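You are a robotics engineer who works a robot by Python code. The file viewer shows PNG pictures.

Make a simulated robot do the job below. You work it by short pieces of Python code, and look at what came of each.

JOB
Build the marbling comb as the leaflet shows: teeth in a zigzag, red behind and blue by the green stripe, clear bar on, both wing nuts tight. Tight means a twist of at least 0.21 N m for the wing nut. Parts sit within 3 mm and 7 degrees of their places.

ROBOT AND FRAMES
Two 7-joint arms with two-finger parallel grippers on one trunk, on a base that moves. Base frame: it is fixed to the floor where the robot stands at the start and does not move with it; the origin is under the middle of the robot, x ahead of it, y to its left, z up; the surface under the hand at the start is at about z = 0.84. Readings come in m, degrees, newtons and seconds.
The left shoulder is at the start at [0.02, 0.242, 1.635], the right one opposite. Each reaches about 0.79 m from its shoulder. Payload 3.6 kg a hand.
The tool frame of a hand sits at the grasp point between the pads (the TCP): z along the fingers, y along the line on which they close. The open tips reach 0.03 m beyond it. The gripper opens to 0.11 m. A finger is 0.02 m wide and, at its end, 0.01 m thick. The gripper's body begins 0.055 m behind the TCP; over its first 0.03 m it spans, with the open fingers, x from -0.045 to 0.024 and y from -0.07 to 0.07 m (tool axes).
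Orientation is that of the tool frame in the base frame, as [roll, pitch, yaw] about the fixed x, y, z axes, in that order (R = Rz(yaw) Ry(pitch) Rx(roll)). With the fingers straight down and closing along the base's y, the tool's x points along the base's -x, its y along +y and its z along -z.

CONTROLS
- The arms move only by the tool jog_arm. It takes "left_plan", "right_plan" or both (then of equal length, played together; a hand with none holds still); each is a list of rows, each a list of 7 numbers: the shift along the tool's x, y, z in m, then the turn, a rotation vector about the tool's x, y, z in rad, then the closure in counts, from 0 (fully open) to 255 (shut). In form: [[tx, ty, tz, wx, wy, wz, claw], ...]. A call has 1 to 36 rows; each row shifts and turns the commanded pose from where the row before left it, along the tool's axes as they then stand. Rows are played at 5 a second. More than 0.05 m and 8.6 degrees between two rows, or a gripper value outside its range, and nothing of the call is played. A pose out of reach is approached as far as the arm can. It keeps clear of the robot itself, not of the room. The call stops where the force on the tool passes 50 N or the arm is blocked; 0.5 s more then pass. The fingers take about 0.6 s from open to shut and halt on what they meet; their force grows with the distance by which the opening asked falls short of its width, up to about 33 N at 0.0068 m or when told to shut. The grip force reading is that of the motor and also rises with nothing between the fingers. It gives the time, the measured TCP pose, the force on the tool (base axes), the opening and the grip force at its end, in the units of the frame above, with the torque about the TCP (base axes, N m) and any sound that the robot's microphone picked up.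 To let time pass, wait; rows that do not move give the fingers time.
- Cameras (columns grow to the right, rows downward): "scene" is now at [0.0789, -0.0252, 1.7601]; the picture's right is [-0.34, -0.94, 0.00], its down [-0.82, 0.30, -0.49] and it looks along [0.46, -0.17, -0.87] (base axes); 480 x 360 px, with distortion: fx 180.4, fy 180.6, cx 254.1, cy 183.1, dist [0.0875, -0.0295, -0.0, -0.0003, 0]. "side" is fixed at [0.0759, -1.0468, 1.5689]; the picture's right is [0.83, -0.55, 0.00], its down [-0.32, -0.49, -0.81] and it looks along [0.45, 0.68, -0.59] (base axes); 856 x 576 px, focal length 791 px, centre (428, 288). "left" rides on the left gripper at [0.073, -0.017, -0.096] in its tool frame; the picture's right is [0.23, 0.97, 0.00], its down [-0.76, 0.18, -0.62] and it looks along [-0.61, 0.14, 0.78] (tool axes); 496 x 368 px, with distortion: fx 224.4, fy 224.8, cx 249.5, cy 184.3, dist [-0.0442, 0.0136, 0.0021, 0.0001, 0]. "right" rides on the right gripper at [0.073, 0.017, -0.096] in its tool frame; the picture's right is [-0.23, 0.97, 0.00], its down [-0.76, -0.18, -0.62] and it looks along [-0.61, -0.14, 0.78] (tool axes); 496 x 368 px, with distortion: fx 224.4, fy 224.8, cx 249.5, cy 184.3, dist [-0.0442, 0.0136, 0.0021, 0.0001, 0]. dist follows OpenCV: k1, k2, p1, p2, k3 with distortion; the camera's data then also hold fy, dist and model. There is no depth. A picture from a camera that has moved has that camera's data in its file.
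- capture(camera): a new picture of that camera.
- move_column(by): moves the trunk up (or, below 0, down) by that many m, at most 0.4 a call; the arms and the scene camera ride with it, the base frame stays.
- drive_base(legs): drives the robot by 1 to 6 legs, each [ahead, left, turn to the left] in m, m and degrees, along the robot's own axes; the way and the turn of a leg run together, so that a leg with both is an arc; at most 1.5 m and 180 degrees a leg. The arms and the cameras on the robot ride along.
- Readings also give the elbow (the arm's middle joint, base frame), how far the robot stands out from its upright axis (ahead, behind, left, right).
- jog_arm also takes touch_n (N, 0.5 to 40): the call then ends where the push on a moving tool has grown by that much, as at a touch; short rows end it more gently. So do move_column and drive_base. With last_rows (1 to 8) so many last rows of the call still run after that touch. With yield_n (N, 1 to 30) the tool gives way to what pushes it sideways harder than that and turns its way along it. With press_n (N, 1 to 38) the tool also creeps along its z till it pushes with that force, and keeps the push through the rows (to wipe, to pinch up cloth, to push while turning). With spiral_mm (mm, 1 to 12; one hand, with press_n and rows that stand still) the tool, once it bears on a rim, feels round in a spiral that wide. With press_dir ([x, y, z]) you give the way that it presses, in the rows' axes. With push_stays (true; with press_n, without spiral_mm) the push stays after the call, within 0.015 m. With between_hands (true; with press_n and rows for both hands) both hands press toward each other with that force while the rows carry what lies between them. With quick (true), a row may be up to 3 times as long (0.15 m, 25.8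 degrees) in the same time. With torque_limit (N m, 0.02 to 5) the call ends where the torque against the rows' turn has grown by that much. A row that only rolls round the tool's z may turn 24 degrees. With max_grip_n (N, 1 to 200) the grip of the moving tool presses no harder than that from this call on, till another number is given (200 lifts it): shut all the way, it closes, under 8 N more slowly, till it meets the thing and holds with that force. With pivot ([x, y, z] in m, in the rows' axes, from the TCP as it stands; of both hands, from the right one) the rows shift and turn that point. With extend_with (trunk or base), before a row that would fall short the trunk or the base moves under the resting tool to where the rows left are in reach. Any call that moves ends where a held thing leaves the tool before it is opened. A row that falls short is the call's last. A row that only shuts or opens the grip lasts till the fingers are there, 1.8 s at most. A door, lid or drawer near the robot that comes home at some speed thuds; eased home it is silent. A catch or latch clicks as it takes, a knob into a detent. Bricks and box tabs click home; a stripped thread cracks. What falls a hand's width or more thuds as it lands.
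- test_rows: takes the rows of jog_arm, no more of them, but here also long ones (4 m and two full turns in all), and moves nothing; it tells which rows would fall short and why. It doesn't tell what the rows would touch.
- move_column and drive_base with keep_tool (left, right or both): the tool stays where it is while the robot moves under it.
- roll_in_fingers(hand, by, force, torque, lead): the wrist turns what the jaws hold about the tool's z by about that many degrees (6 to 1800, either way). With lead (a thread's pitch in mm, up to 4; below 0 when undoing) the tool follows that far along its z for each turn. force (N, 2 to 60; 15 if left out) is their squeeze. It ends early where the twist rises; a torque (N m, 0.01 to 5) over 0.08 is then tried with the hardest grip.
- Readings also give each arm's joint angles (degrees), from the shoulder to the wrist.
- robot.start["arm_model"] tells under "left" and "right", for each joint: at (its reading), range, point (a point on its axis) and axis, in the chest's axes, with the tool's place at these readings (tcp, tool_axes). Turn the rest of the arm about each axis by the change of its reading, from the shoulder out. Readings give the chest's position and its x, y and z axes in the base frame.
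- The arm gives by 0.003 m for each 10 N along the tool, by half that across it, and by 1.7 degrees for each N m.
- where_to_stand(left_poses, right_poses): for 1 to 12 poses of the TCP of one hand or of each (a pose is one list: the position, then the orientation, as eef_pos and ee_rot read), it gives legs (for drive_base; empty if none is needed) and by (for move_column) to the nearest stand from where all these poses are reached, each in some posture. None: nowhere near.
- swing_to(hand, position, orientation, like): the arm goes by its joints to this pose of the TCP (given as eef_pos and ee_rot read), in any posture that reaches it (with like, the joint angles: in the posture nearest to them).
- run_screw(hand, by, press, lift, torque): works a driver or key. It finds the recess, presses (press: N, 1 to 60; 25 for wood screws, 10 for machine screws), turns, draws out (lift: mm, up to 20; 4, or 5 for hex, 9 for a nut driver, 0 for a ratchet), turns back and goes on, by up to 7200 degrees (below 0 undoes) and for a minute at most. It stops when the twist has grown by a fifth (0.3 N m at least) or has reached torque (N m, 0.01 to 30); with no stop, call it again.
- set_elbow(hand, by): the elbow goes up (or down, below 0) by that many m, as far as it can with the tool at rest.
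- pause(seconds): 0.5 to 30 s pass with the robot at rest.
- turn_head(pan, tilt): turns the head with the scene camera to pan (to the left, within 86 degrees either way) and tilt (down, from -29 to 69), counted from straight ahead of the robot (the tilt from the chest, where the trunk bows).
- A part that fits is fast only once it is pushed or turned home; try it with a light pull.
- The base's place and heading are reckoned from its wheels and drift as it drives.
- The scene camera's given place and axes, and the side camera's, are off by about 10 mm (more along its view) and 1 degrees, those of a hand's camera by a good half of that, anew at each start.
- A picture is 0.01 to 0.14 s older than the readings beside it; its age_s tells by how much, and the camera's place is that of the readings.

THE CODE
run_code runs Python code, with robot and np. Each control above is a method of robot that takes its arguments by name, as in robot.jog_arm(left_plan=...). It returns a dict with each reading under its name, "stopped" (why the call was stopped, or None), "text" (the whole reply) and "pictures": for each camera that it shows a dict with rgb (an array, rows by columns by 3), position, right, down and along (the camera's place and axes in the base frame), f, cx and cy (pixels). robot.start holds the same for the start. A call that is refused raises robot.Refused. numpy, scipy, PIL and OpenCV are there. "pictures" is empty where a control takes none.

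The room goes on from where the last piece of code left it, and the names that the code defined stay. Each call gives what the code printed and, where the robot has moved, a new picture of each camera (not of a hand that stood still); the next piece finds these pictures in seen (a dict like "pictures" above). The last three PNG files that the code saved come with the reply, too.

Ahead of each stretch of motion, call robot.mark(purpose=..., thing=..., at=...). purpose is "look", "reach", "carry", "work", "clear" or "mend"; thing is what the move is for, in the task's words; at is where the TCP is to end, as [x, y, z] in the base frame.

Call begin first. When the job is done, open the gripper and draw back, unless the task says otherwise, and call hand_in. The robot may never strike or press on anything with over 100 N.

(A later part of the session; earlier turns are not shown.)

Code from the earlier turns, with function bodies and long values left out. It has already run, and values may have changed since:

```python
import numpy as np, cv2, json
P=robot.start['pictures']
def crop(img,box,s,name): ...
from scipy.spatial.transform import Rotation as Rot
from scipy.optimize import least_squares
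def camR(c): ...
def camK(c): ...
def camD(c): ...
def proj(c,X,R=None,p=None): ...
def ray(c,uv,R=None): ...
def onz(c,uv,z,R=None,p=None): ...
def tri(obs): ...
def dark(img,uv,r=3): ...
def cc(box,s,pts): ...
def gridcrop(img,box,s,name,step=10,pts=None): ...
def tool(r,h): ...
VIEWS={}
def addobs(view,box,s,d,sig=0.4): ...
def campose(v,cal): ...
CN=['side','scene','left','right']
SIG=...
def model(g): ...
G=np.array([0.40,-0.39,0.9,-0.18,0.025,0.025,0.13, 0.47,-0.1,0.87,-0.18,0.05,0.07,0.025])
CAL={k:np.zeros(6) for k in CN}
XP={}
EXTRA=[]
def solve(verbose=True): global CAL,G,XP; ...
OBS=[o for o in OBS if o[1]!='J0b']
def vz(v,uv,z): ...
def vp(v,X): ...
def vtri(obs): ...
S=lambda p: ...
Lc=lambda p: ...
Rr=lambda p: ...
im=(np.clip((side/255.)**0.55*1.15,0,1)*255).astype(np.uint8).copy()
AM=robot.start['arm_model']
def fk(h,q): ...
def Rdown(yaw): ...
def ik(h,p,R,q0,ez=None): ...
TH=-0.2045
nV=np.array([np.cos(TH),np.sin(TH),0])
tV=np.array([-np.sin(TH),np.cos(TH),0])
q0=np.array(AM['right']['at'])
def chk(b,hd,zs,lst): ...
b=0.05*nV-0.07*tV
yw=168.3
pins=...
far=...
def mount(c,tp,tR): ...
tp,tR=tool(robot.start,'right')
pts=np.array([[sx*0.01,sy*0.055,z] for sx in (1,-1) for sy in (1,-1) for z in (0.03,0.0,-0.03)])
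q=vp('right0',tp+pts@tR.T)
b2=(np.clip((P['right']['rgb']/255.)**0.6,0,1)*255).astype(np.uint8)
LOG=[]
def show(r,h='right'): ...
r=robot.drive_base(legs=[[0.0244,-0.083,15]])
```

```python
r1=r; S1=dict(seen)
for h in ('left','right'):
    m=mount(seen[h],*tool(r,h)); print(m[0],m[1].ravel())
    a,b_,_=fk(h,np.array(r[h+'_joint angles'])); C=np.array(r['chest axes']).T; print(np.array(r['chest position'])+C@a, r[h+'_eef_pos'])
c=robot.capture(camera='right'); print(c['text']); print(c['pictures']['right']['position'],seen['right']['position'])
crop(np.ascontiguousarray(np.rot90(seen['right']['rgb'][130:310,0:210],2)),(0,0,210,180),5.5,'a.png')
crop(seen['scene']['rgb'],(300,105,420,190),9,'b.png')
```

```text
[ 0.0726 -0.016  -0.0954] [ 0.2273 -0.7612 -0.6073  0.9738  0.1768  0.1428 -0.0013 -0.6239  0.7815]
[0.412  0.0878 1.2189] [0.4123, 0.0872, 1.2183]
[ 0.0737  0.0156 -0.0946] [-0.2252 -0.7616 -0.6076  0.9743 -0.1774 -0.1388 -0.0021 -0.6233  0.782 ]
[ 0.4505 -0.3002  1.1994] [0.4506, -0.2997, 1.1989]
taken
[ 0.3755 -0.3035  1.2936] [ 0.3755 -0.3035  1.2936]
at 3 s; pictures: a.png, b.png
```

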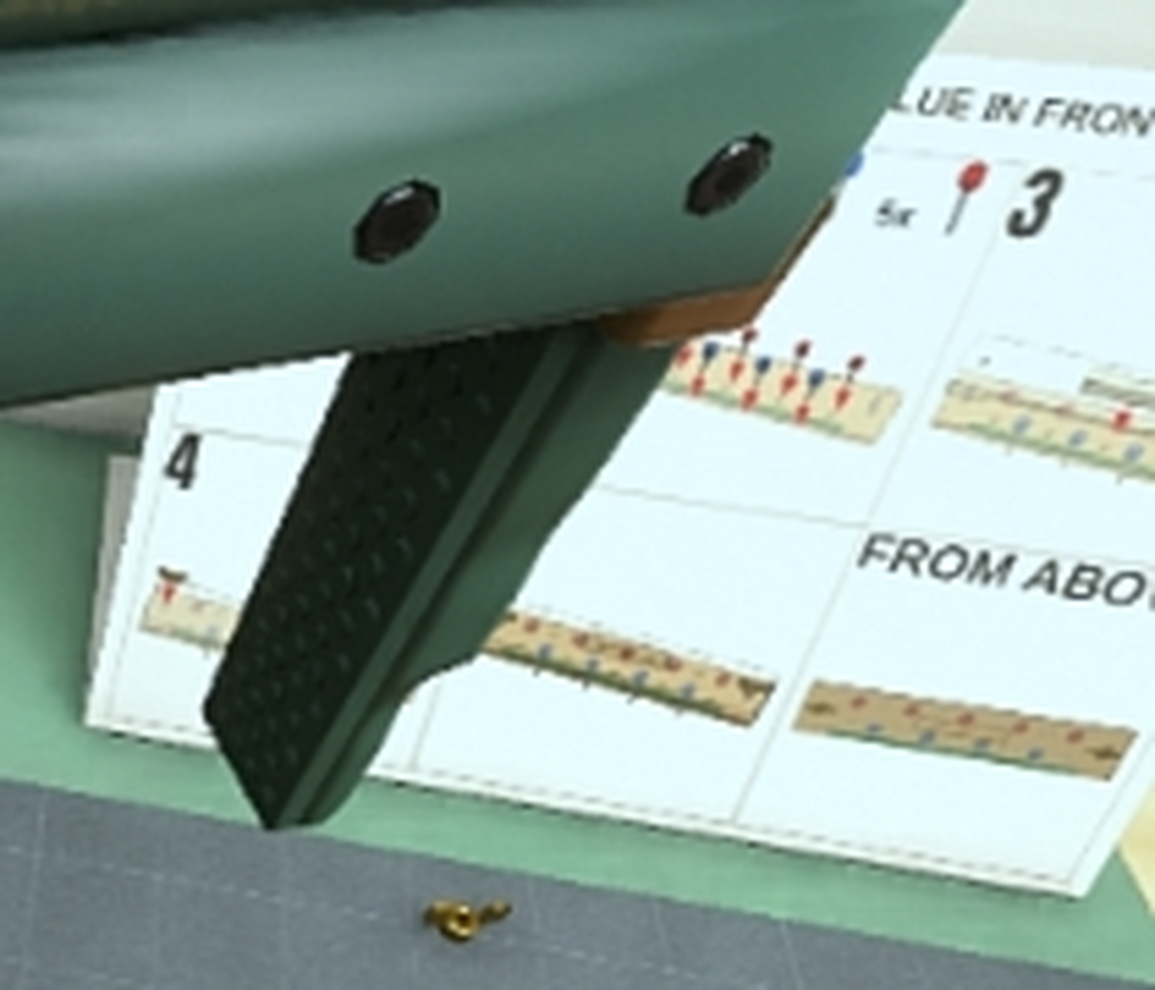

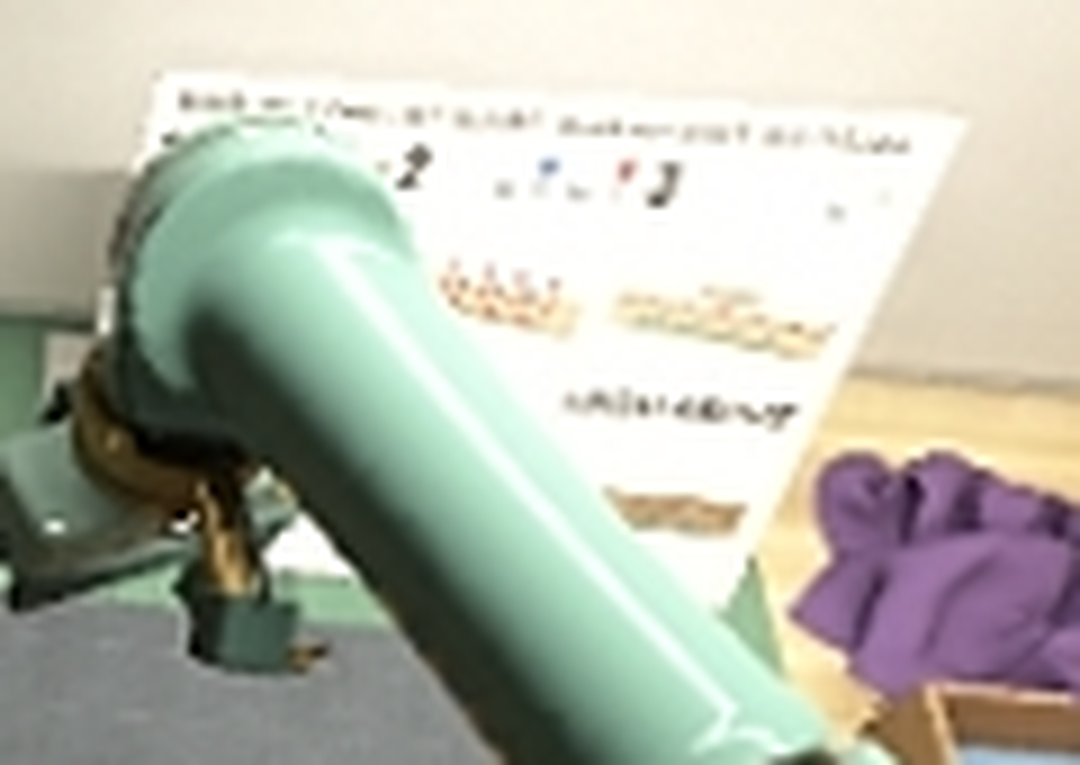

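```python
def cnt(w): return float(np.clip(255*(1-w/0.11),0,255))
def blend(pts,rad=0.03,n=12):
    pts=[np.array(p,float) for p in pts]; out=[pts[0]]
    for i in range(1,len(pts)-1):
        a,b,c=pts[i-1],pts[i],pts[i+1]; ri=rad[i-1] if hasattr(rad,'__len__') else rad
        la,lc=np.linalg.norm(a-b),np.linalg.norm(c-b)
        ra=min(ri,la*(0.95 if i==1 else 0.5)); rc=min(ri,lc*(0.95 if i==len(pts)-2 else 0.5))
        p0=b+(a-b)/la*ra; p2=b+(c-b)/lc*rc
        for s in np.linspace(0,1,n): out.append((1-s)**2*p0+2*s*(1-s)*b+s*s*p2)
    out.append(pts[-1]); return np.array(out)
def ease(N,ramp=2):
    v=np.array([min(1,(i+0.6)/ (ramp+0.6),(N-1-i+0.6)/(ramp+0.6)) for i in range(N)]); return np.cumsum(v)/v.sum()
def mkrows(p0,R0,pts,yaw1=None,c0=None,c1=None,step=0.04,rad=0.03,N=None,yawspan=(0,1),cspan=(0,1),dyaw=None,R1=None):
    path=blend([p0]+list(pts),rad); d=np.r_[0,np.cumsum(np.linalg.norm(np.diff(path,axis=0),axis=1))]
    if dyaw is not None: rv=np.array([0,0,np.radians(dyaw)])
    elif R1 is not None: rv=Rot.from_matrix(R1@R0.T).as_rotvec()
    elif yaw1 is not None: rv=Rot.from_matrix(Rdown(yaw1)@R0.T).as_rotvec()
    else: rv=np.zeros(3)
    c1=c0 if c1 is None else c1
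    n=N or 1
    while True:
        s=ease(n); ps=np.array([np.interp(s*d[-1],d,path[:,k]) for k in range(3)]).T
        fy=np.clip((s-yawspan[0])/(yawspan[1]-yawspan[0]),0,1); fc=np.clip((s-cspan[0])/(cspan[1]-cspan[0]),0,1)
        if N or (np.max(np.diff(np.r_[0,s]))*d[-1]<=step and np.max(np.diff(np.r_[0,fy]))*np.linalg.norm(rv)<=np.radians(8.3)): break
        n+=1
    rows=[];p,R=np.array(p0,float),R0
    for k in range(n):
        Rn=Rot.from_rotvec(rv*fy[k]).as_matrix()@R0
        rows.append([*(R.T@(ps[k]-p)),*Rot.from_matrix(R.T@Rn).as_rotvec(),c0+(c1-c0)*fc[k]]); p,R=ps[k],Rn
    return [[float(x) for x in w] for w in rows],p,R
YW=168.28
pR=np.array([0.4503,-0.2999,1.1992]); RR=Rdown(195.0)
pL=np.array([0.4120,0.0872,1.2187]); RL=Rdown(195.0)
CO=cnt(0.032)
rowsR,pR,RR=mkrows(pR,RR,[[0.4631,-0.1411,1.1992]],YW,0,CO,N=7)
rowsL,pL,RL=mkrows(pL,RL,[[0.306,0.2215,1.2187]],None,0,0,N=7)
print(robot.test_rows(left_plan=rowsL,right_plan=rowsR)['text'])
robot.mark(purpose='reach',thing='red tooth',at=[0.463,-0.141,1.0])
r=robot.jog_arm(left_plan=rowsL,right_plan=rowsR); show(r); show(r,'left'); print(pR,pL, r['pictures'].keys())
r2=r
```

```text
every row is in reach
t 4.4 stop None | pos [0.4625, -0.1413, 1.1996] rot [180.0, -0.3, 168.5] F [0.0, -0.1, 0.4] M [-0.02, -0.02, 0.03] open 0.0318 grip 0.0 
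   q [14.9, 5.1, -18.0, 93.2, 59.8, -134.3, 95.5] elbow [0.2241, -0.2955, 1.3424] chest [0.0351, -0.0787, 1.6341]
t 4.4 stop None | pos [0.3057, 0.223, 1.2191] rot [180.0, 0.0, -165.0] F [-0.4, 0.0, -0.2] M [0.01, -0.02, -0.02] open 0.1101 grip 0.0 
   q [4.4, 11.4, -13.0, 110.3, 71.2, -145.5, 75.4] elbow [0.0232, 0.2277, 1.329] chest [0.0351, -0.0787, 1.6341]
[ 0.4631 -0.1411  1.1992] [0.306  0.2215 1.2187] dict_keys([])
at 4 s; pictures: scene, right, left, side
```

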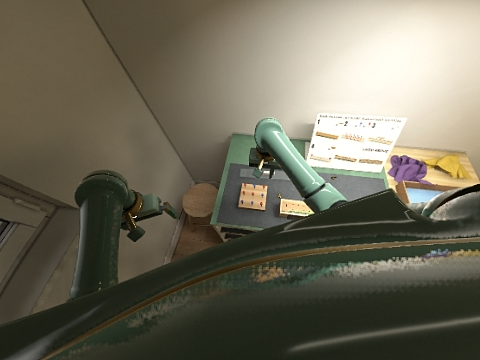

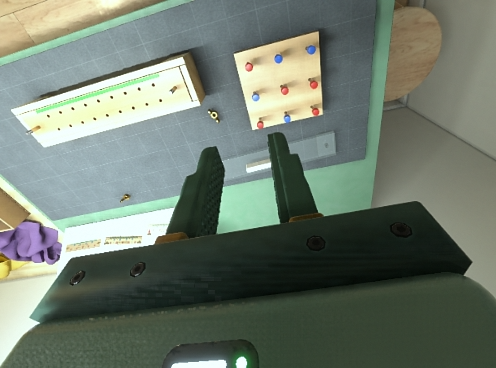

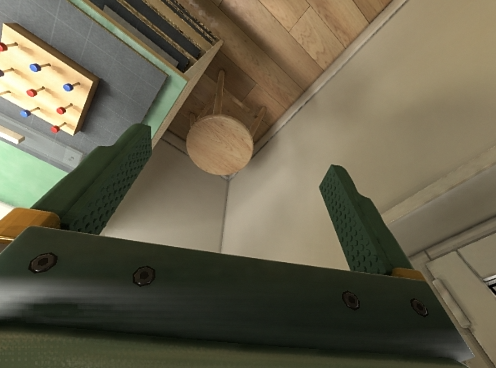

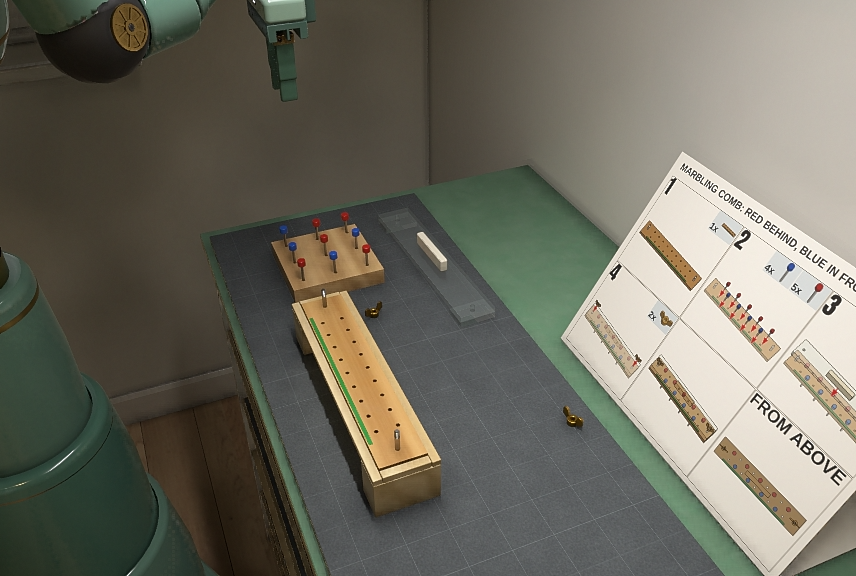

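```python
S2=dict(seen); p2=pR.copy()
robot.mark(purpose='reach',thing='red tooth',at=[0.463,-0.141,0.98])
r=robot.move_column(by=-0.22); show(r); show(r,'left'); r3=r
```

```text
t 7.6 stop None | pos [0.4628, -0.1415, 0.9797] rot [180.0, -0.2, 168.6] F [-0.1, -0.3, 0.1] M [0.05, 0.03, -0.01] open 0.0318 grip 0.0 
   q [14.5, 4.6, -17.4, 94.9, 59.2, -135.0, 95.3] elbow [0.2235, -0.2935, 1.1185] chest [0.0412, -0.0764, 1.4149]
t 7.6 stop None | pos [0.306, 0.2225, 0.9996] rot [179.9, 0.0, -165.0] F [0.0, -0.7, 0.8] M [-0.03, 0.02, -0.01] open 0.1101 grip 0.0 
   q [8.3, 23.5, -23.8, 111.7, 77.0, -136.6, 82.5] elbow [0.0298, 0.2853, 1.129] chest [0.0412, -0.0764, 1.4149]
at 8 s; pictures: scene, right, left, side
```

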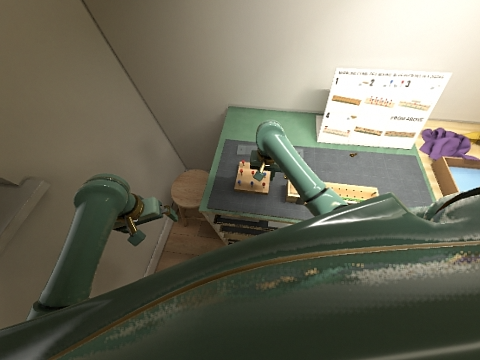

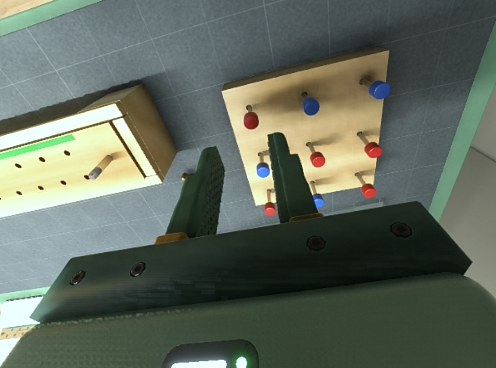

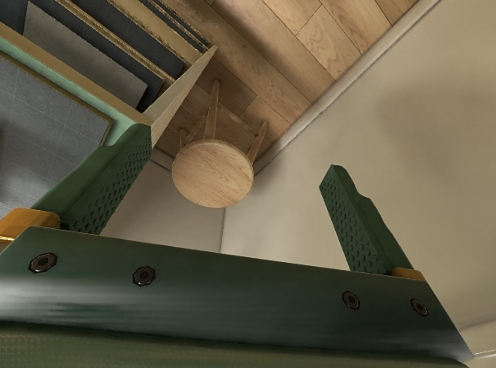

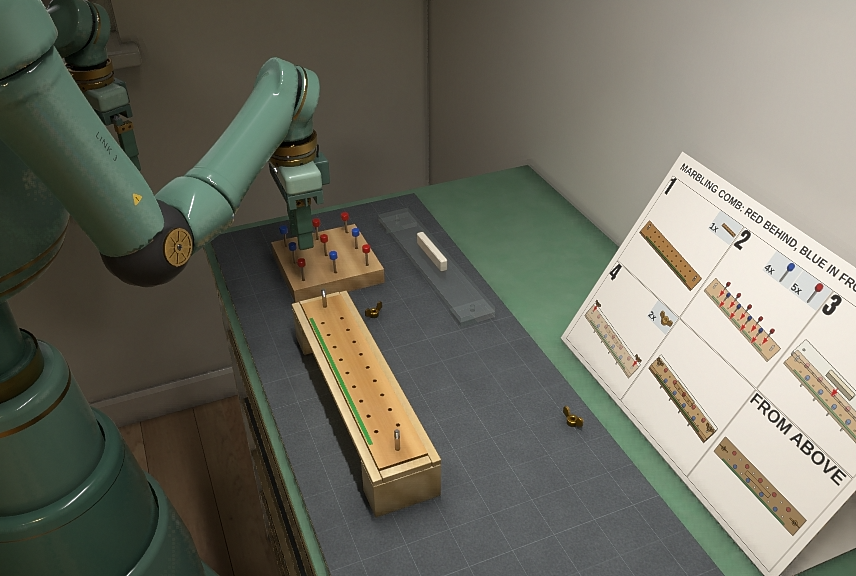

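```python
S3=dict(seen); pR=pR+[0,0,-0.22]; p3=pR.copy()
def gam(i,g=0.6): return (np.clip((i/255.)**g,0,1)*255).astype(np.uint8)
gridcrop(gam(S3['right']['rgb']),(190,95,330,225),8,'a.png')
gridcrop(gam(S2['right']['rgb']),(190,120,310,225),9,'b.png')
gridcrop(gam(S3['right']['rgb'],0.8),(0,40,400,230),3.4,'c.png',step=20)
```

```text
at 8 s; pictures: a.png, b.png, c.png
```

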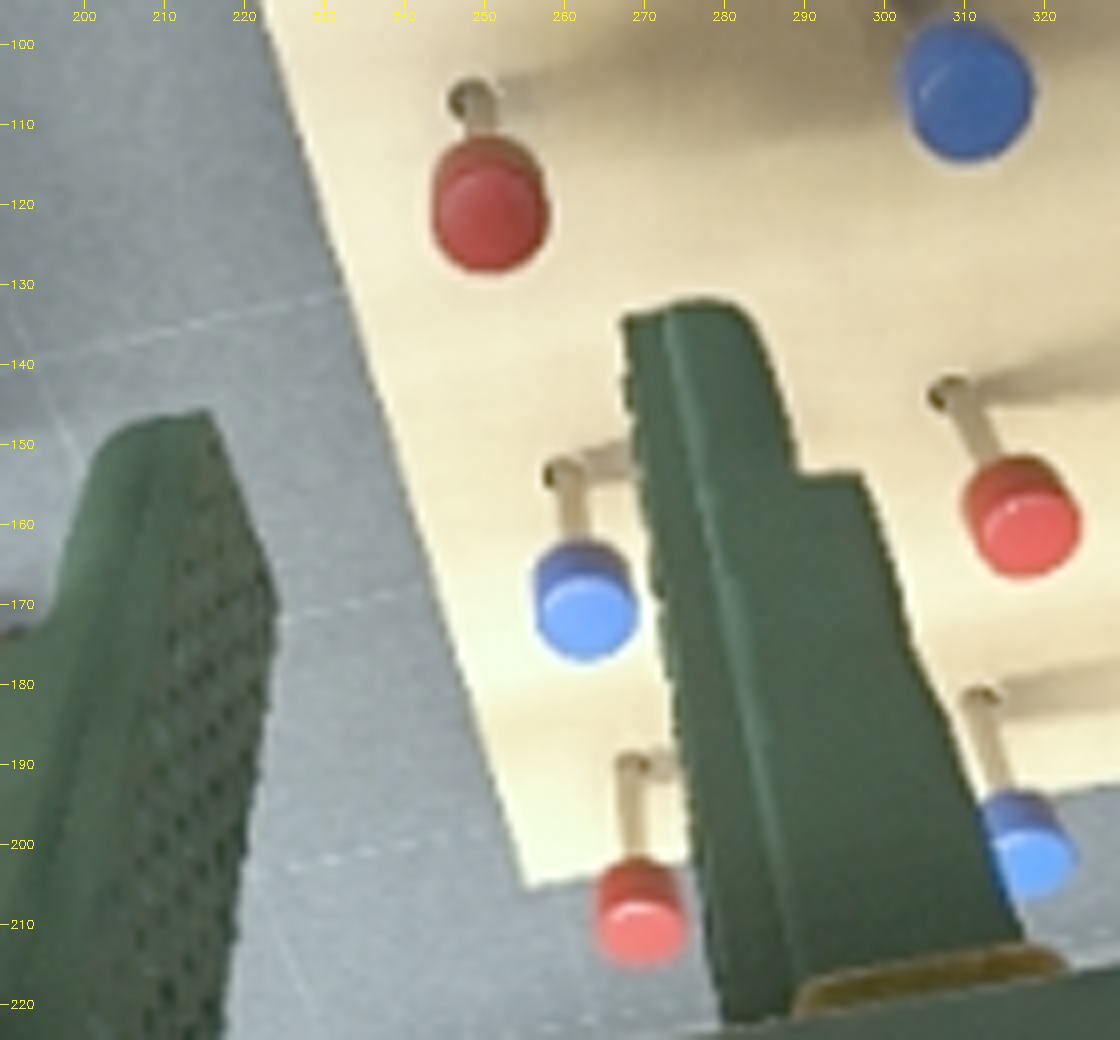

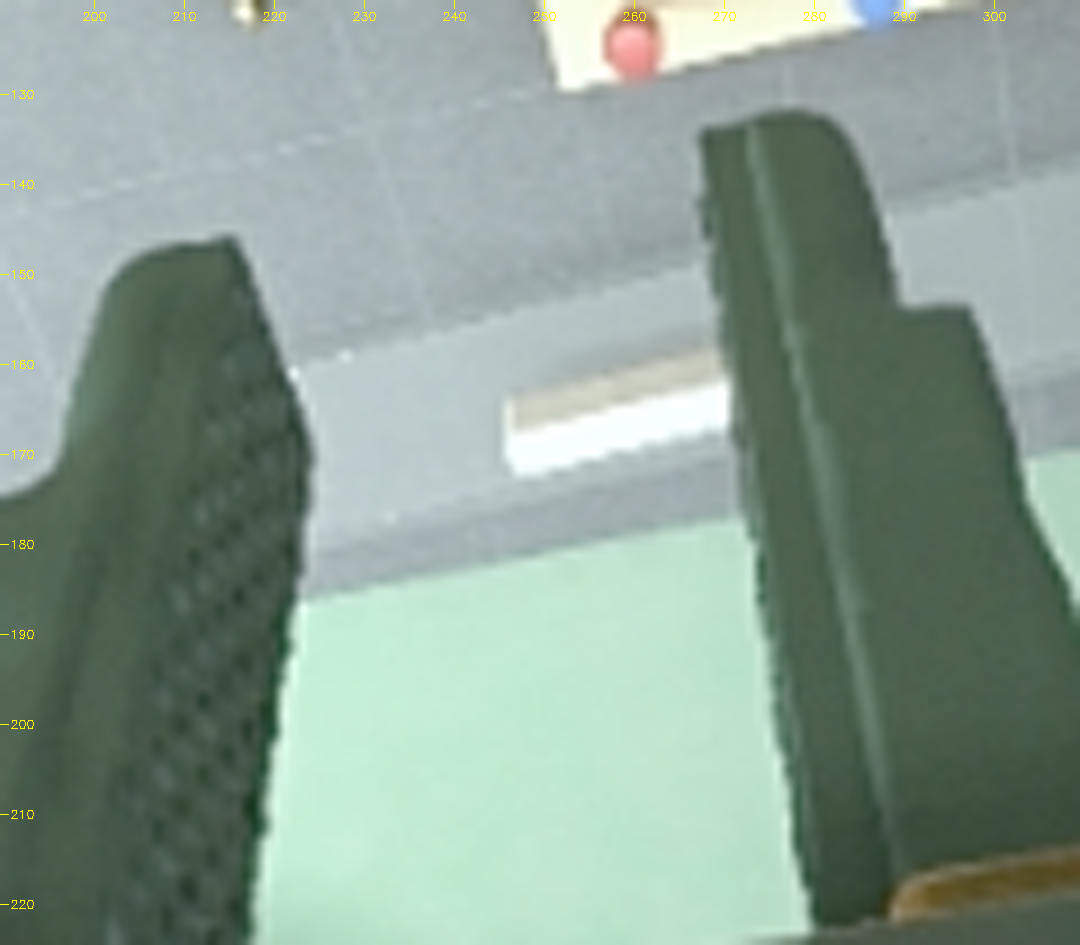

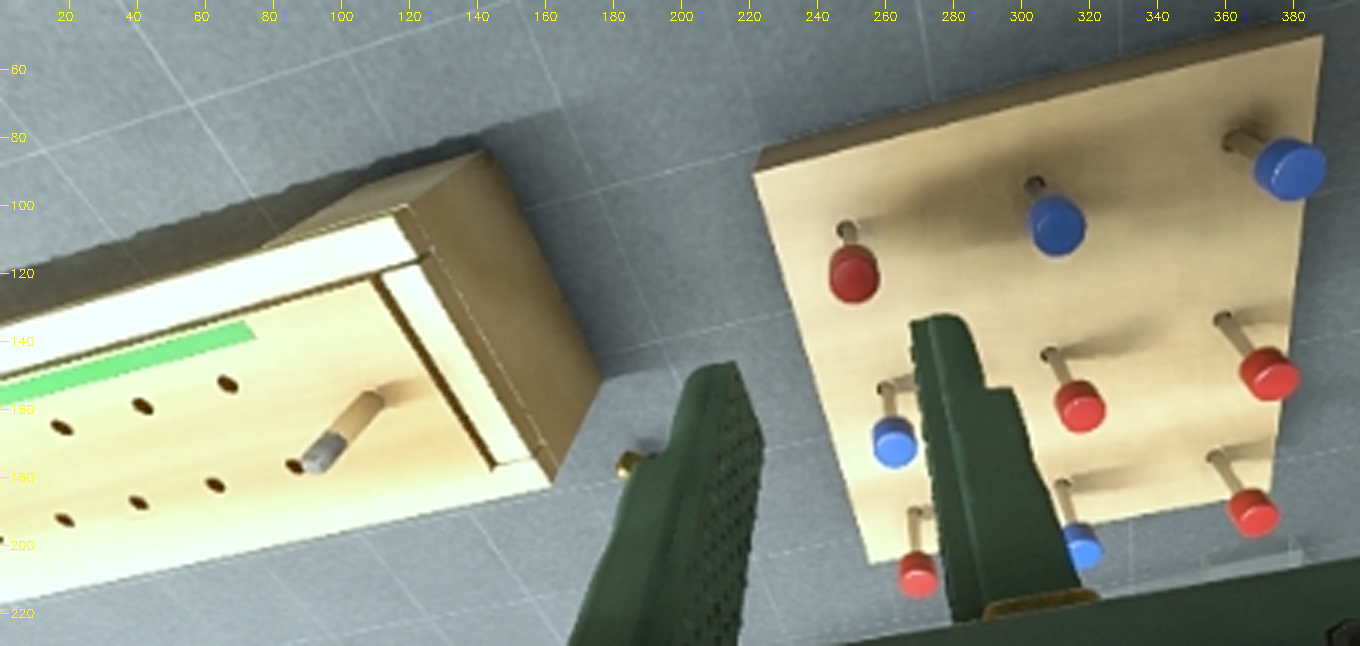

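```python
def orth(M): U,_,Vt=np.linalg.svd(M); return U@Vt
MN={'right':(np.array([0.073,0.017,-0.096]),orth(np.array([[-0.2268,-0.7612,-0.6076],[0.9739,-0.1773,-0.1412],[0,-0.6238,0.7816]]))),
    'left':(np.array([0.073,-0.017,-0.096]),orth(np.array([[0.2268,-0.7612,-0.6076],[0.9739,0.1773,0.1412],[0,-0.6238,0.7816]])))}
def toolest(r,c,h):
    tp,tR=tool(r,h); R2=camR(c)@MN[h][1].T; R=orth(tR+R2); return (tp+c['position']-R@MN[h][0])/2,R
HV={} # hand views: name-> dict(h,c,p,R,pre)
def addview(name,r,c,h='right',pre=False):
    p,R=toolest(r,c,h); HV[name]=dict(h=h,c=c,p=p,R=R,pre=pre,d=np.zeros(6))
addview('right0',robot.start,P['right'],pre=True); addview('left0',robot.start,P['left'],'left',True)
addview('right1',r1,S1['right']); addview('left1',r1,S1['left'],'left'); addview('right2',r2,S2['right']); addview('left2',r2,S2['left'],'left'); addview('right3',r3,S3['right'])
CAL={'side':CAL['side'],'scene':CAL['scene'],'left':np.zeros(6),'right':np.zeros(6),'odo':np.zeros(3)}
def mnt(h,cal=None):
    d=(cal or CAL)[h]; return MN[h][0]+MN[h][1]@d[:3], MN[h][1]@Rot.from_rotvec(d[3:]).as_matrix()
def vtool(v,cal=None,d=None):
    w=HV[v]; d=w['d'] if d is None else d; cal=cal or CAL
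    p=w['p']+d[:3]; R=Rot.from_rotvec(d[3:]).as_matrix()@w['R']
    if w['pre']:
        o=cal['odo']; Q=Rot.from_rotvec([0,0,o[2]]).as_matrix(); p=Q@p+[o[0],o[1],0]; R=Q@R
    return p,R
def cam(v): return HV[v]['c'] if v in HV else VIEWS[v][1]
def campose(v,cal=None,d=None):
    cal=cal or CAL
    if v in HV:
        p,R=vtool(v,cal,d); mp,mR=mnt(HV[v]['h'],cal); return R@mR,p+R@mp
    cn,c,_,_=VIEWS[v]; R=camR(c); e=cal[cn]; return R@Rot.from_rotvec(e[3:]).as_matrix(), c['position']+R@e[:3]
def vz(v,uv,z): R,p=campose(v); return onz(cam(v),uv,z,R,p)
def vp(v,X): R,p=campose(v); return proj(cam(v),X,R,p)
def vtri(obs):
    A=np.zeros((3,3));b=np.zeros(3)
    for v,uv in obs:
        R,p=campose(v); d=ray(cam(v),uv,R)[0];M=np.eye(3)-np.outer(d,d);A+=M;b+=M@p
    X=np.linalg.solve(A,b); return X,[np.round(vp(v,X)[0]-uv,2) for v,uv in obs]
def tproj(X,h='right',cal=None): mp,mR=mnt(h,cal); return proj(P[h],X,mR,mp)
A_=lambda p:cc((315,105),8,[p])[0]; B_=lambda p:cc((80,145),8,[p])[0]; C_=lambda p:cc((190,120),9,[p])[0]
w1,w2=0.05505,0.0159
FP=[((.01,w1,.03),A_((125,129))),((-.01,w1,.03),A_((130,352))),((.01,-w1,.03),B_((650,109))),((-.01,-w1,.03),B_((748,284))),((.01,w2,.03),C_((697,130))),((.01,-w2,.03),C_((234,234))),((-.01,-w2,.03),C_((316,450)))]
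FL=[((.01,w1),A_((615,785))),((-.01,w1),A_((418,832))),((.01,-w1),B_((250,845))),((-.01,-w1),B_((527,805))),((.01,w2),C_((813,925))),((-.01,-w2),C_((250,940)))]
def fingerres(cal):
    e=(tproj(np.array([p for p,_ in FP]),cal=cal)-np.array([u for _,u in FP])).ravel(); l=[]
    for (x,y),u in FL:
        q=tproj(np.array([[x,y,z] for z in np.linspace(0,-0.06,13)]),cal=cal); l.append(np.interp(u[1],q[:,1],q[:,0])-u[0])
    return np.r_[e,l]
def solve(verbose=True):
    global G,XP
    M=model(G); names=sorted({n for _,n,_,_ in OBS if n not in M})
    X0=[XP[n] if n in XP else vtri([(v,uv) for v,m,uv,_ in OBS if m==n])[0] for n in names]
    byv={}
    for v,n,uv,s in OBS: byv.setdefault(v,[]).append((n,uv,s))
    hv=[v for v in HV if v in byv]; ng=len(G); o1=ng+27; o2=o1+6*len(hv)
    x0=np.r_[G,np.concatenate([CAL[k] for k in CN]),CAL['odo'],np.concatenate([HV[v]['d'] for v in hv]),np.ravel(X0)]
    def un(x):
        cal={k:x[ng+6*i:ng+6*i+6] for i,k in enumerate(CN)}; cal['odo']=x[ng+24:ng+27]
        X=model(x[:ng]); X.update({n:x[o2+3*i:o2+3*i+3] for i,n in enumerate(names)})
        return cal,X,{v:x[o1+6*i:o1+6*i+6] for i,v in enumerate(hv)}
    def res(x,det=False):
        cal,X,D=un(x); r=[]
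        for v,l in byv.items():
            R,p=campose(v,cal,D.get(v)); e=(proj(cam(v),np.array([X[n] for n,_,_ in l]),R,p)-np.array([u for _,u,_ in l]))
            if det: print(v,len(l),'rms',np.sqrt((e**2).mean()).round(2),(D[v]*[1e3,1e3,1e3,57.3,57.3,57.3]).round(2) if v in D else '',[(l[i][0],e[i].round(1)) for i in range(len(l)) if np.abs(e[i]).max()>2.5*l[i][2]])
            r.append((e/np.array([s for _,_,s in l])[:,None]).ravel())
        for k in CN: r.append(cal[k]/SIG[k])
        r.append(cal['odo']/[.004,.004,.008])
        for v in hv: r.append(D[v]/[.0006,.0006,.0006,.0015,.0015,.0015])
        fr=fingerres(cal); r.append(fr/0.35)
        if det: print('finger',fr.round(2))
        pn=[n for n in names if n[0]=='P' and len(n)==3]; pz=np.array([X[n][2] for n in pn]); r.append((pz-pz.mean())/0.0001)
        for n in pn: r.append((X[n]-X['H'+n[1:]])[:2]/0.0012)
        for f in EXTRA: r.append(np.atleast_1d(f(X,cal)))
        return np.concatenate(r)
    s=least_squares(res,x0,loss='soft_l1',f_scale=2,x_scale=0.001,max_nfev=30)
    cal,XP,D=un(s.x); G=s.x[:ng]; CAL.update(cal)
    for v in hv: HV[v]['d']=D[v]
    sd=np.sqrt(np.diag(np.linalg.inv(s.jac.T@s.jac)))
    if verbose:
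        res(s.x,True); print('G',G,'\nsd',sd[:ng])
        for i,k in enumerate(CN): print(k,CAL[k],sd[ng+6*i:ng+6*i+6])
        print('odo',CAL['odo'],'mount',mnt('right')[0])
        for n in names: print(n,XP[n],((XP[n]-XP['H'+n[1:]])*1000).round(1) if n[0]=='P' else '')
def head(img,uv,col,r):
    f=img.astype(float); s=f.sum(2)+30
    k=((f[...,0]-f[...,1]*1.25)/s) if col=='r' else ((f[...,2]-f[...,0]*1.25)/s)
    up=4; x0,y0=int(round(uv[0]))-r,int(round(uv[1]))-r
    if x0<0 or y0<0 or x0+2*r+1>img.shape[1]: return None
    w=cv2.resize(k[y0:y0+2*r+1,x0:x0+2*r+1],None,fx=up,fy=up,interpolation=cv2.INTER_CUBIC)
    m=(w>0.05).astype(np.uint8); n,lab,st,ce=cv2.connectedComponentsWithStats(m)
    if n<2: return None
    i=1+np.argmax(st[1:,4]); hull=cv2.convexHull(cv2.findNonZero((lab==i).astype(np.uint8))); mm=cv2.moments(hull)
    if mm['m00']<50: return None
    return (np.array([mm['m10'],mm['m01']])/mm['m00']+0.5)/up-0.5+[x0,y0]
COL=dict(P00='r',P01='b',P02='b',P10='b',P11='r',P12='r',P20='r',P21='b',P22='r')
def autoholes(v,names,r=3,sig=0.2,tol=2.5,off=(0,0)):
    img=cam(v)['rgb']; out=[]
    for n in names:
        q=vp(v,XP[n])[0]+off
        if not(r+2<q[0]<img.shape[1]-r-3 and r+2<q[1]<img.shape[0]-r-3): continue
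        try: u=dark(img,q,r)
        except Exception: continue
        if np.linalg.norm(u-q)<tol: OBS.append((v,n,u,sig)); out.append(n)
    return out
def autoheads(v,names,r=9,sig=0.3):
    out=[]
    for n in names:
        u=head(cam(v)['rgb'],vp(v,XP[n])[0],COL[n],r)
        if u is not None: OBS.append((v,n,u,sig)); out.append(n)
    return out
HOLES=[f'{a}{i}' for a in 'FB' for i in range(1,10)]
addobs('right3',(0,40),3.4,dict(C00=(752,174),C02=(1323,35),C20=(871,564),C00b=(763,150)),0.4)
for n,p in dict(F1=(228,384),F2=(143,406),F3=(62,427),B2=(215,485),B3=(138,503),B4=(65,520)).items(): OBS.append(('right3',n,dark(S3['right']['rgb'],cc((0,40),3.4,[p])[0],5),0.2))
for n,p in dict(P00=(854,273),P01=(1057,225),P02=(1290,168),P10=(894,441),P11=(1080,405),P12=(1269,373),P20=(918,574),P22=(1253,512)).items(): OBS.append(('right3',n,head(S3['right']['rgb'],cc((0,40),3.4,[p])[0],COL[n],14),0.3))
solve(False)
for v in ('right1','right2'): print(autoholes(v,HOLES,tol=4))
print(autoheads('right2',COL),autoheads('right1',['P00','P01','P02','P10','P11','P12','P20']),autoheads('left1',[n for n in COL if n!='P22']),autoheads('left2',COL))
solve()
```

```text
['F1', 'F2', 'F3', 'F4', 'F5', 'F6', 'F7', 'F8', 'F9', 'B1', 'B2', 'B3', 'B4', 'B5', 'B6', 'B7', 'B8', 'B9']
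['F1', 'F2', 'F3', 'F4', 'F5', 'F6', 'F7', 'F8', 'F9', 'B1', 'B2', 'B3', 'B4', 'B5', 'B6', 'B7', 'B8', 'B9']
['P00', 'P01', 'P02', 'P10', 'P11', 'P12', 'P20', 'P21', 'P22'] ['P00', 'P01', 'P02', 'P10', 'P11', 'P12', 'P20'] ['P00', 'P01', 'P02', 'P10', 'P11', 'P12', 'P20', 'P21'] ['P01', 'P02', 'P11', 'P12', 'P21', 'P22']
side0 50 rms 0.17  []
right0 40 rms 0.2 [-0.13  0.19  0.06  0.01 -0.02 -0.  ] []
left0 27 rms 0.19 [ 0.12 -0.18 -0.3  -0.01  0.    0.02] []
scene0 13 rms 0.19  []
right3 18 rms 0.15 [ 0.06 -0.03  0.04 -0.    0.06 -0.02] []
right1 25 rms 0.13 [ 0.25 -0.23 -0.   -0.11 -0.01  0.01] []
right2 27 rms 0.12 [-0.07 -0.01  0.01 -0.01  0.01 -0.03] []
left1 8 rms 0.52 [-0.13  0.16  0.3  -0.02 -0.01  0.04] [('P01', array([ 0.8, -0.7])), ('P02', array([ 0.8, -1.2]))]
left2 6 rms 0.27 [-0.12  0.03 -0.11  0.02  0.01 -0.05] []
finger [ 0.2  -0.6   0.13  0.28 -0.37 -0.55  0.38  0.9  -1.1  -0.01  1.11 -0.66  1.23  0.56  0.07 -0.59 -2.8   1.24 -0.64  1.66]
G [ 0.409  -0.3914  0.9118 -0.1993  0.026   0.0259  0.137   0.5193 -0.0973  0.8741 -0.1982  0.0501  0.0699  0.0247] 
sd [0.0007 0.0007 0.0009 0.0022 0.0001 0.0001 0.0006 0.0007 0.0005 0.001  0.0026 0.0002 0.0002 0.0007]
side [ 0.0009 -0.0042  0.0166 -0.0111  0.0018  0.0111] [0.0025 0.0024 0.0033 0.0021 0.0023 0.0024]
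scene [-0.0033  0.003   0.0034 -0.0104 -0.0122 -0.0094] [0.0063 0.0063 0.0063 0.0066 0.0064 0.0064]
left [ 0.0044 -0.0059  0.0075  0.0034  0.004  -0.0063] [0.0017 0.0019 0.0017 0.0036 0.0037 0.003 ]
right [ 0.0022  0.0011 -0.0005  0.0053  0.0045  0.0091] [0.0002 0.0003 0.0003 0.0018 0.0016 0.0017]
odo [-0.0005  0.0007  0.0007] mount [ 0.072   0.019  -0.0971]
J0 [ 0.4035 -0.2208  0.9068] 
J1 [ 0.4802 -0.2359  0.9064] 
J2 [ 0.3392 -0.5457  0.9066] 
J3 [ 0.4139 -0.5619  0.9076] 
M2 [0.7635 0.0278 0.8463] 
N1 [ 0.5194 -0.2396  0.8558] 
N2 [ 0.6119 -0.5603  0.8526] 
P00 [ 0.4609 -0.1351  0.9047] [ 0.5  1.5 30.6]
P01 [ 0.4698 -0.0888  0.9047] [-0.5 -1.3 30.6]
P02 [ 0.4791 -0.0379  0.9047] [-1.   0.5 30.7]
P10 [ 0.5093 -0.1453  0.9047] [-0.2  1.1 30.7]
P11 [ 0.519  -0.0959  0.9047] [-0.4  1.4 30.6]
P12 [ 0.5302 -0.0484  0.9047] [ 1.  -0.2 30.6]
P20 [ 0.5579 -0.1575  0.9047] [-0.7 -1.3 30.6]
P21 [ 0.5686 -0.1091  0.9047] [ 0.1 -1.9 30.7]
P22 [ 0.577  -0.0581  0.9047] [-1.3  0.  30.6]
at 8 s; pictures: none, as the robot has not moved
```

```python
G=np.r_[G[:14],0.0095,0.0005]
_model=model
def model(g):
    X=_model(g[:14]); X['fing']=np.array([g[14],g[15],0]); return X
def fingerres(cal): return np.zeros(1)
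def fres(X,cal):
    hx,dy,_=X['fing']; f=lambda x,y,z:[np.sign(x)*hx,y+np.sign(y)*dy,z]
    e=(tproj(np.array([f(*p) for p,_ in FP]),cal=cal)-np.array([u for _,u in FP])).ravel(); l=[]
    for (x,y),u in FL:
        q=tproj(np.array([f(x,y,z) for z in np.linspace(0,-0.06,13)]),cal=cal); l.append(np.interp(u[1],q[:,1],q[:,0])-u[0])
    return np.r_[e/0.35,np.array(l)/0.7]
EXTRA=[fres]
OBS=[o for o in OBS if not(o[0]=='left1' and o[1] in('P01','P02'))]
solve(); print(fres(XP,CAL).round(1))
def cyl(c,r,z0,z1,n=24):
    a=np.linspace(0,2*np.pi,n,endpoint=False); ring=np.c_[r*np.cos(a),r*np.sin(a),np.zeros(n)]
    return np.r_[c+ring+[0,0,z0],c+ring+[0,0,z1]]
pts=np.vstack([vp('right3',cyl(XP[n],0.006,-0.0045,0.0045,16)) for n in ('P00','P10','P20','P11')]+[vp('right3',cyl(XP['H'+n],0.0025,0,0,8)) for n in ('00','10','20','11')])
gridcrop(gam(S3['right']['rgb']),(235,95,330,220),9,'a.png',pts=pts)
```

```text
side0 50 rms 0.17  []
right0 40 rms 0.19 [-0.02  0.12  0.23  0.03 -0.04 -0.03] []
left0 27 rms 0.19 [-0.01 -0.1  -0.08 -0.04  0.01  0.03] []
scene0 13 rms 0.19  []
right3 18 rms 0.14 [-0.03 -0.26 -0.11  0.02  0.05 -0.01] []
right1 25 rms 0.13 [ 0.17  0.08  0.09 -0.06 -0.    0.03] []
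right2 27 rms 0.12 [-0.04 -0.07 -0.13  0.01 -0.   -0.01] []
left1 6 rms 0.21 [ 0.07  0.01  0.11 -0.   -0.    0.02] []
left2 6 rms 0.28 [-0.16  0.15 -0.12  0.03  0.01 -0.04] []
finger [0.]
G [ 0.4075 -0.3912  0.914  -0.2005  0.026   0.0259  0.1371  0.5182 -0.0971  0.8762 -0.1994  0.0501  0.0698  0.0248  0.0097  0.0009] 
sd [0.0007 0.0007 0.001  0.002  0.0001 0.0001 0.0006 0.0007 0.0005 0.0011 0.0025 0.0002 0.0002 0.0007 0.0001 0.0002]
side [-0.0008 -0.0059  0.0142 -0.0115  0.0024  0.0122] [0.0024 0.0024 0.0033 0.0021 0.0022 0.0024]
scene [-0.0035  0.003   0.0011 -0.0104 -0.0118 -0.0087] [0.0063 0.0063 0.0063 0.0066 0.0064 0.0064]
left [ 0.0039 -0.0039  0.0064  0.0051  0.0036 -0.0034] [0.0017 0.0018 0.0017 0.0036 0.0036 0.0029]
right [ 0.0026  0.0016 -0.003   0.0055  0.0025  0.0095] [0.0002 0.0003 0.0006 0.0018 0.0016 0.0015]
odo [-0.0011  0.0008  0.0014] mount [ 0.073   0.0197 -0.0994]
J0 [ 0.4023 -0.2204  0.9089] 
J1 [ 0.4789 -0.2356  0.9085] 
J2 [ 0.3375 -0.5455  0.9088] 
J3 [ 0.4122 -0.5618  0.9098] 
M2 [0.7623 0.0275 0.8483] 
N1 [ 0.5181 -0.2394  0.8578] 
N2 [ 0.6103 -0.5605  0.8547] 
P00 [ 0.4598 -0.1348  0.9068] [ 0.6  1.5 30.6]
P01 [ 0.4686 -0.0884  0.9068] [-0.6 -1.2 30.6]
P02 [ 0.4779 -0.0376  0.9069] [-1.1  0.5 30.7]
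P10 [ 0.5082 -0.1451  0.9068] [-0.1  1.1 30.6]
P11 [ 0.5179 -0.0957  0.9068] [-0.3  1.4 30.6]
P12 [ 0.5292 -0.0483  0.9068] [ 1.  -0.2 30.6]
P20 [ 0.5567 -0.1574  0.9068] [-0.6 -1.2 30.6]
P21 [ 0.5675 -0.109   0.9068] [ 0.2 -2.  30.7]
P22 [ 0.5758 -0.0579  0.9068] [-1.4  0.  30.6]
[ 0.3 -0.3  0.2 -1.6 -0.1 -0.2  0.3  0.8 -0.2  0.7  0.8  0.1  0.2  0.1 -1.3 -0.1 -3.   0.5  1.2 -0.1]
at 8 s; pictures: a.png
```

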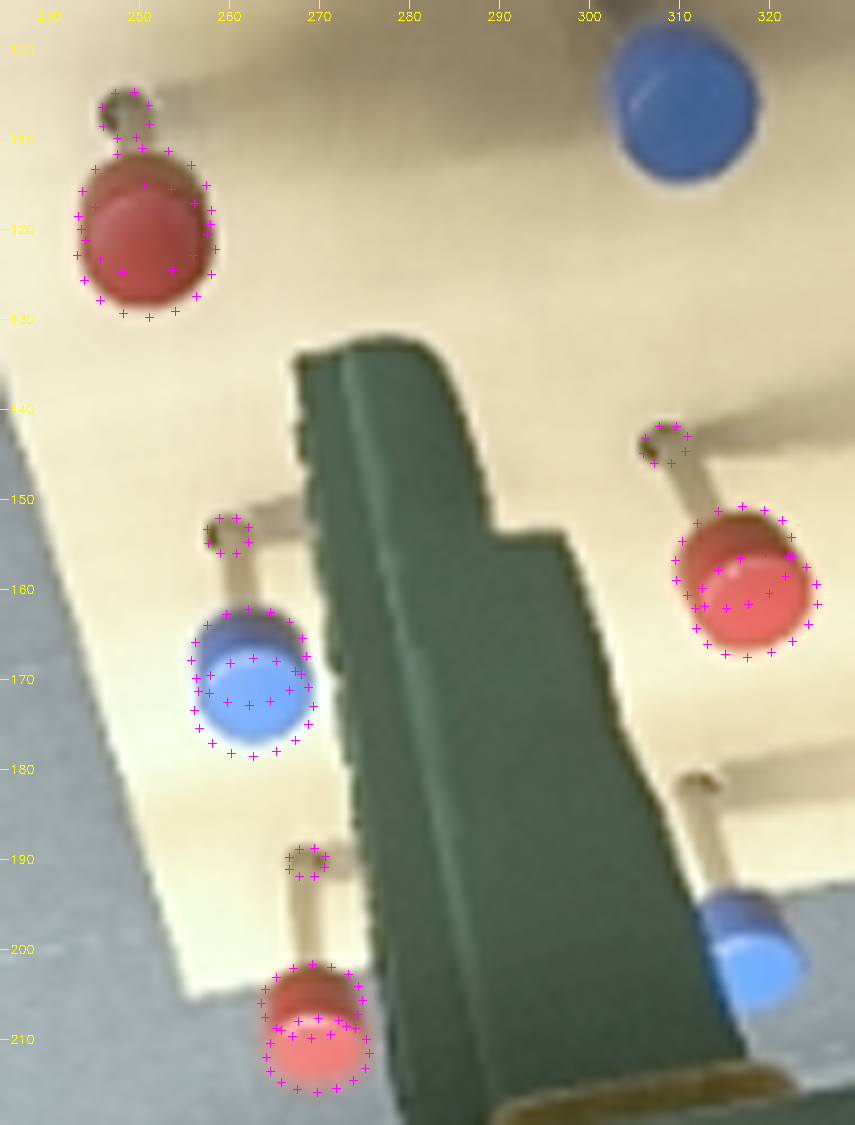

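```python
pR,RR=vtool('right3'); print(pR,Rot.from_matrix(RR).as_euler('xyz',degrees=True),p3)
TH=G[3]; nV=np.array([np.cos(TH),np.sin(TH),0]); tV=np.array([-np.sin(TH),np.cos(TH),0]); YW=180+np.degrees(TH)
ZG=XP['P00'][2]-0.004+0.0015+0.03
tgt=np.r_[XP['H00'][:2],ZG]
cR=CO
def go(pts,yaw=None,c1=None,step=0.04,rad=0.03,N=None,yawspan=(0,1),cspan=(0,1),pre=(),post=(),dyaw=None,R1=None,quiet=False,**kw):
    global pR,RR,cR,r
    c0=pre[-1] if len(pre) else cR
    rows,p,R=mkrows(pR,RR,pts,yaw,c0,c1,step,rad,N,yawspan,cspan,dyaw,R1)
    rows=[[0]*6+[c] for c in pre]+rows+[[0]*6+[c] for c in post]
    r=robot.jog_arm(right_plan=rows,**kw); pR,RR,cR=p,R,rows[-1][6]
    if not quiet: show(r); print('   cmd',pR,len(rows),'rows')
    else: LOG.append(r)
    return r
robot.mark(purpose='reach',thing='red tooth',at=tgt.tolist())
go([tgt+[0,0,0.02],tgt],YW,step=0.016,rad=0.012)
```

```text
[ 0.4632 -0.1413  0.9784] [179.9329  -0.289  168.6017] [ 0.4631 -0.1411  0.9792]
t 9.1 stop None | pos [0.4598, -0.1358, 0.9346] rot [179.9, 0.2, 168.1] F [0.4, -0.2, 0.7] M [0.01, 0.01, 0.0] open 0.0318 grip 0.1 
   q [14.1, 6.8, -22.0, 87.9, 51.9, -120.1, 89.6] elbow [0.2217, -0.3025, 1.1177] chest [0.0415, -0.0762, 1.4148]
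   cmd [ 0.4592 -0.1363  0.9343] 6 rows
at 9 s; pictures: scene, right, side
```

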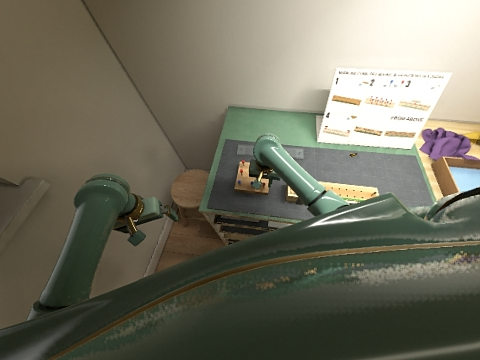

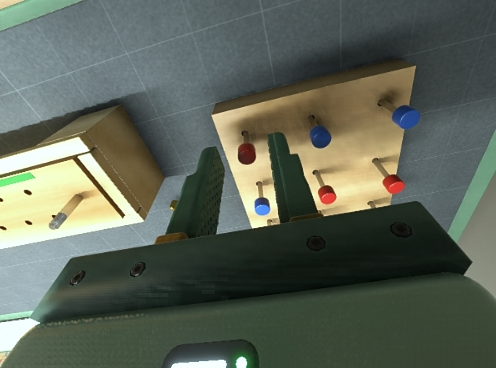

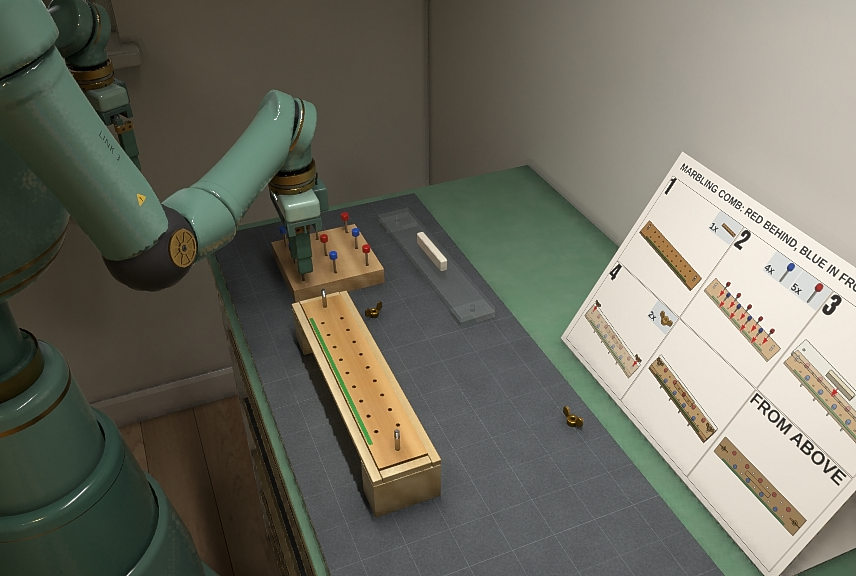

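```python
addview('right4',r,seen['right']); S4=dict(seen)
print(autoheads('right4',['P00','P01','P02','P10','P11','P12'],r=17),autoholes('right4',['F1','B1','B2'],r=6,tol=4))
solve(False); p,R=vtool('right4'); print(p,pR,Rot.from_matrix(R).as_euler('xyz',degrees=True),'head in tool',R.T@(XP['P00']-p),'hole',R.T@(XP['H00']-p), G)
print([ (n,(vp('right4',XP[n])[0]-u).round(2)) for v,n,u,_ in OBS if v=='right4'])
def fingpts(w): return np.array([[sx*0.0097,sy*(w/2+o),0.03] for sx in(1,-1) for sy in (1,-1) for o in (0.0009,0.01)])
gridcrop(gam(seen['side']['rgb'],0.7),(275,235,345,295),15,'a.png',pts=vp('side0',p+fingpts(0.0318)@R.T))
gridcrop(gam(seen['right']['rgb'],0.7),(195,115,305,225),9,'b.png',pts=np.vstack([vp('right4',cyl(XP['P00'],0.006,-0.004,0.004,16)),tproj(fingpts(0.0318))]))
```

```text
['P00', 'P01', 'P02', 'P10', 'P11', 'P12'] ['F1', 'B1', 'B2']
[ 0.4599 -0.1362  0.9341] [ 0.4592 -0.1363  0.9343] [179.8673   0.1519 168.0667] head in tool [0.0006 0.0013 0.0276] hole [ 0.0009 -0.0003  0.0583] [ 0.4075 -0.3913  0.9136 -0.2005  0.0261  0.026   0.1373  0.5183 -0.097   0.8759 -0.1995  0.0501  0.0699  0.0248  0.0097  0.0009]
[('P00', array([0.12, 0.36])), ('P01', array([-0.07,  0.27])), ('P02', array([-0.05, -0.04])), ('P10', array([ 0.19, -0.14])), ('P11', array([ 0.07, -0.15])), ('P12', array([ 0.02, -0.14])), ('F1', array([0.07, 0.18])), ('B1', array([-2.51, -0.68])), ('B2', array([0.2, 0.1]))]
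at 9 s; pictures: a.png, b.png
```

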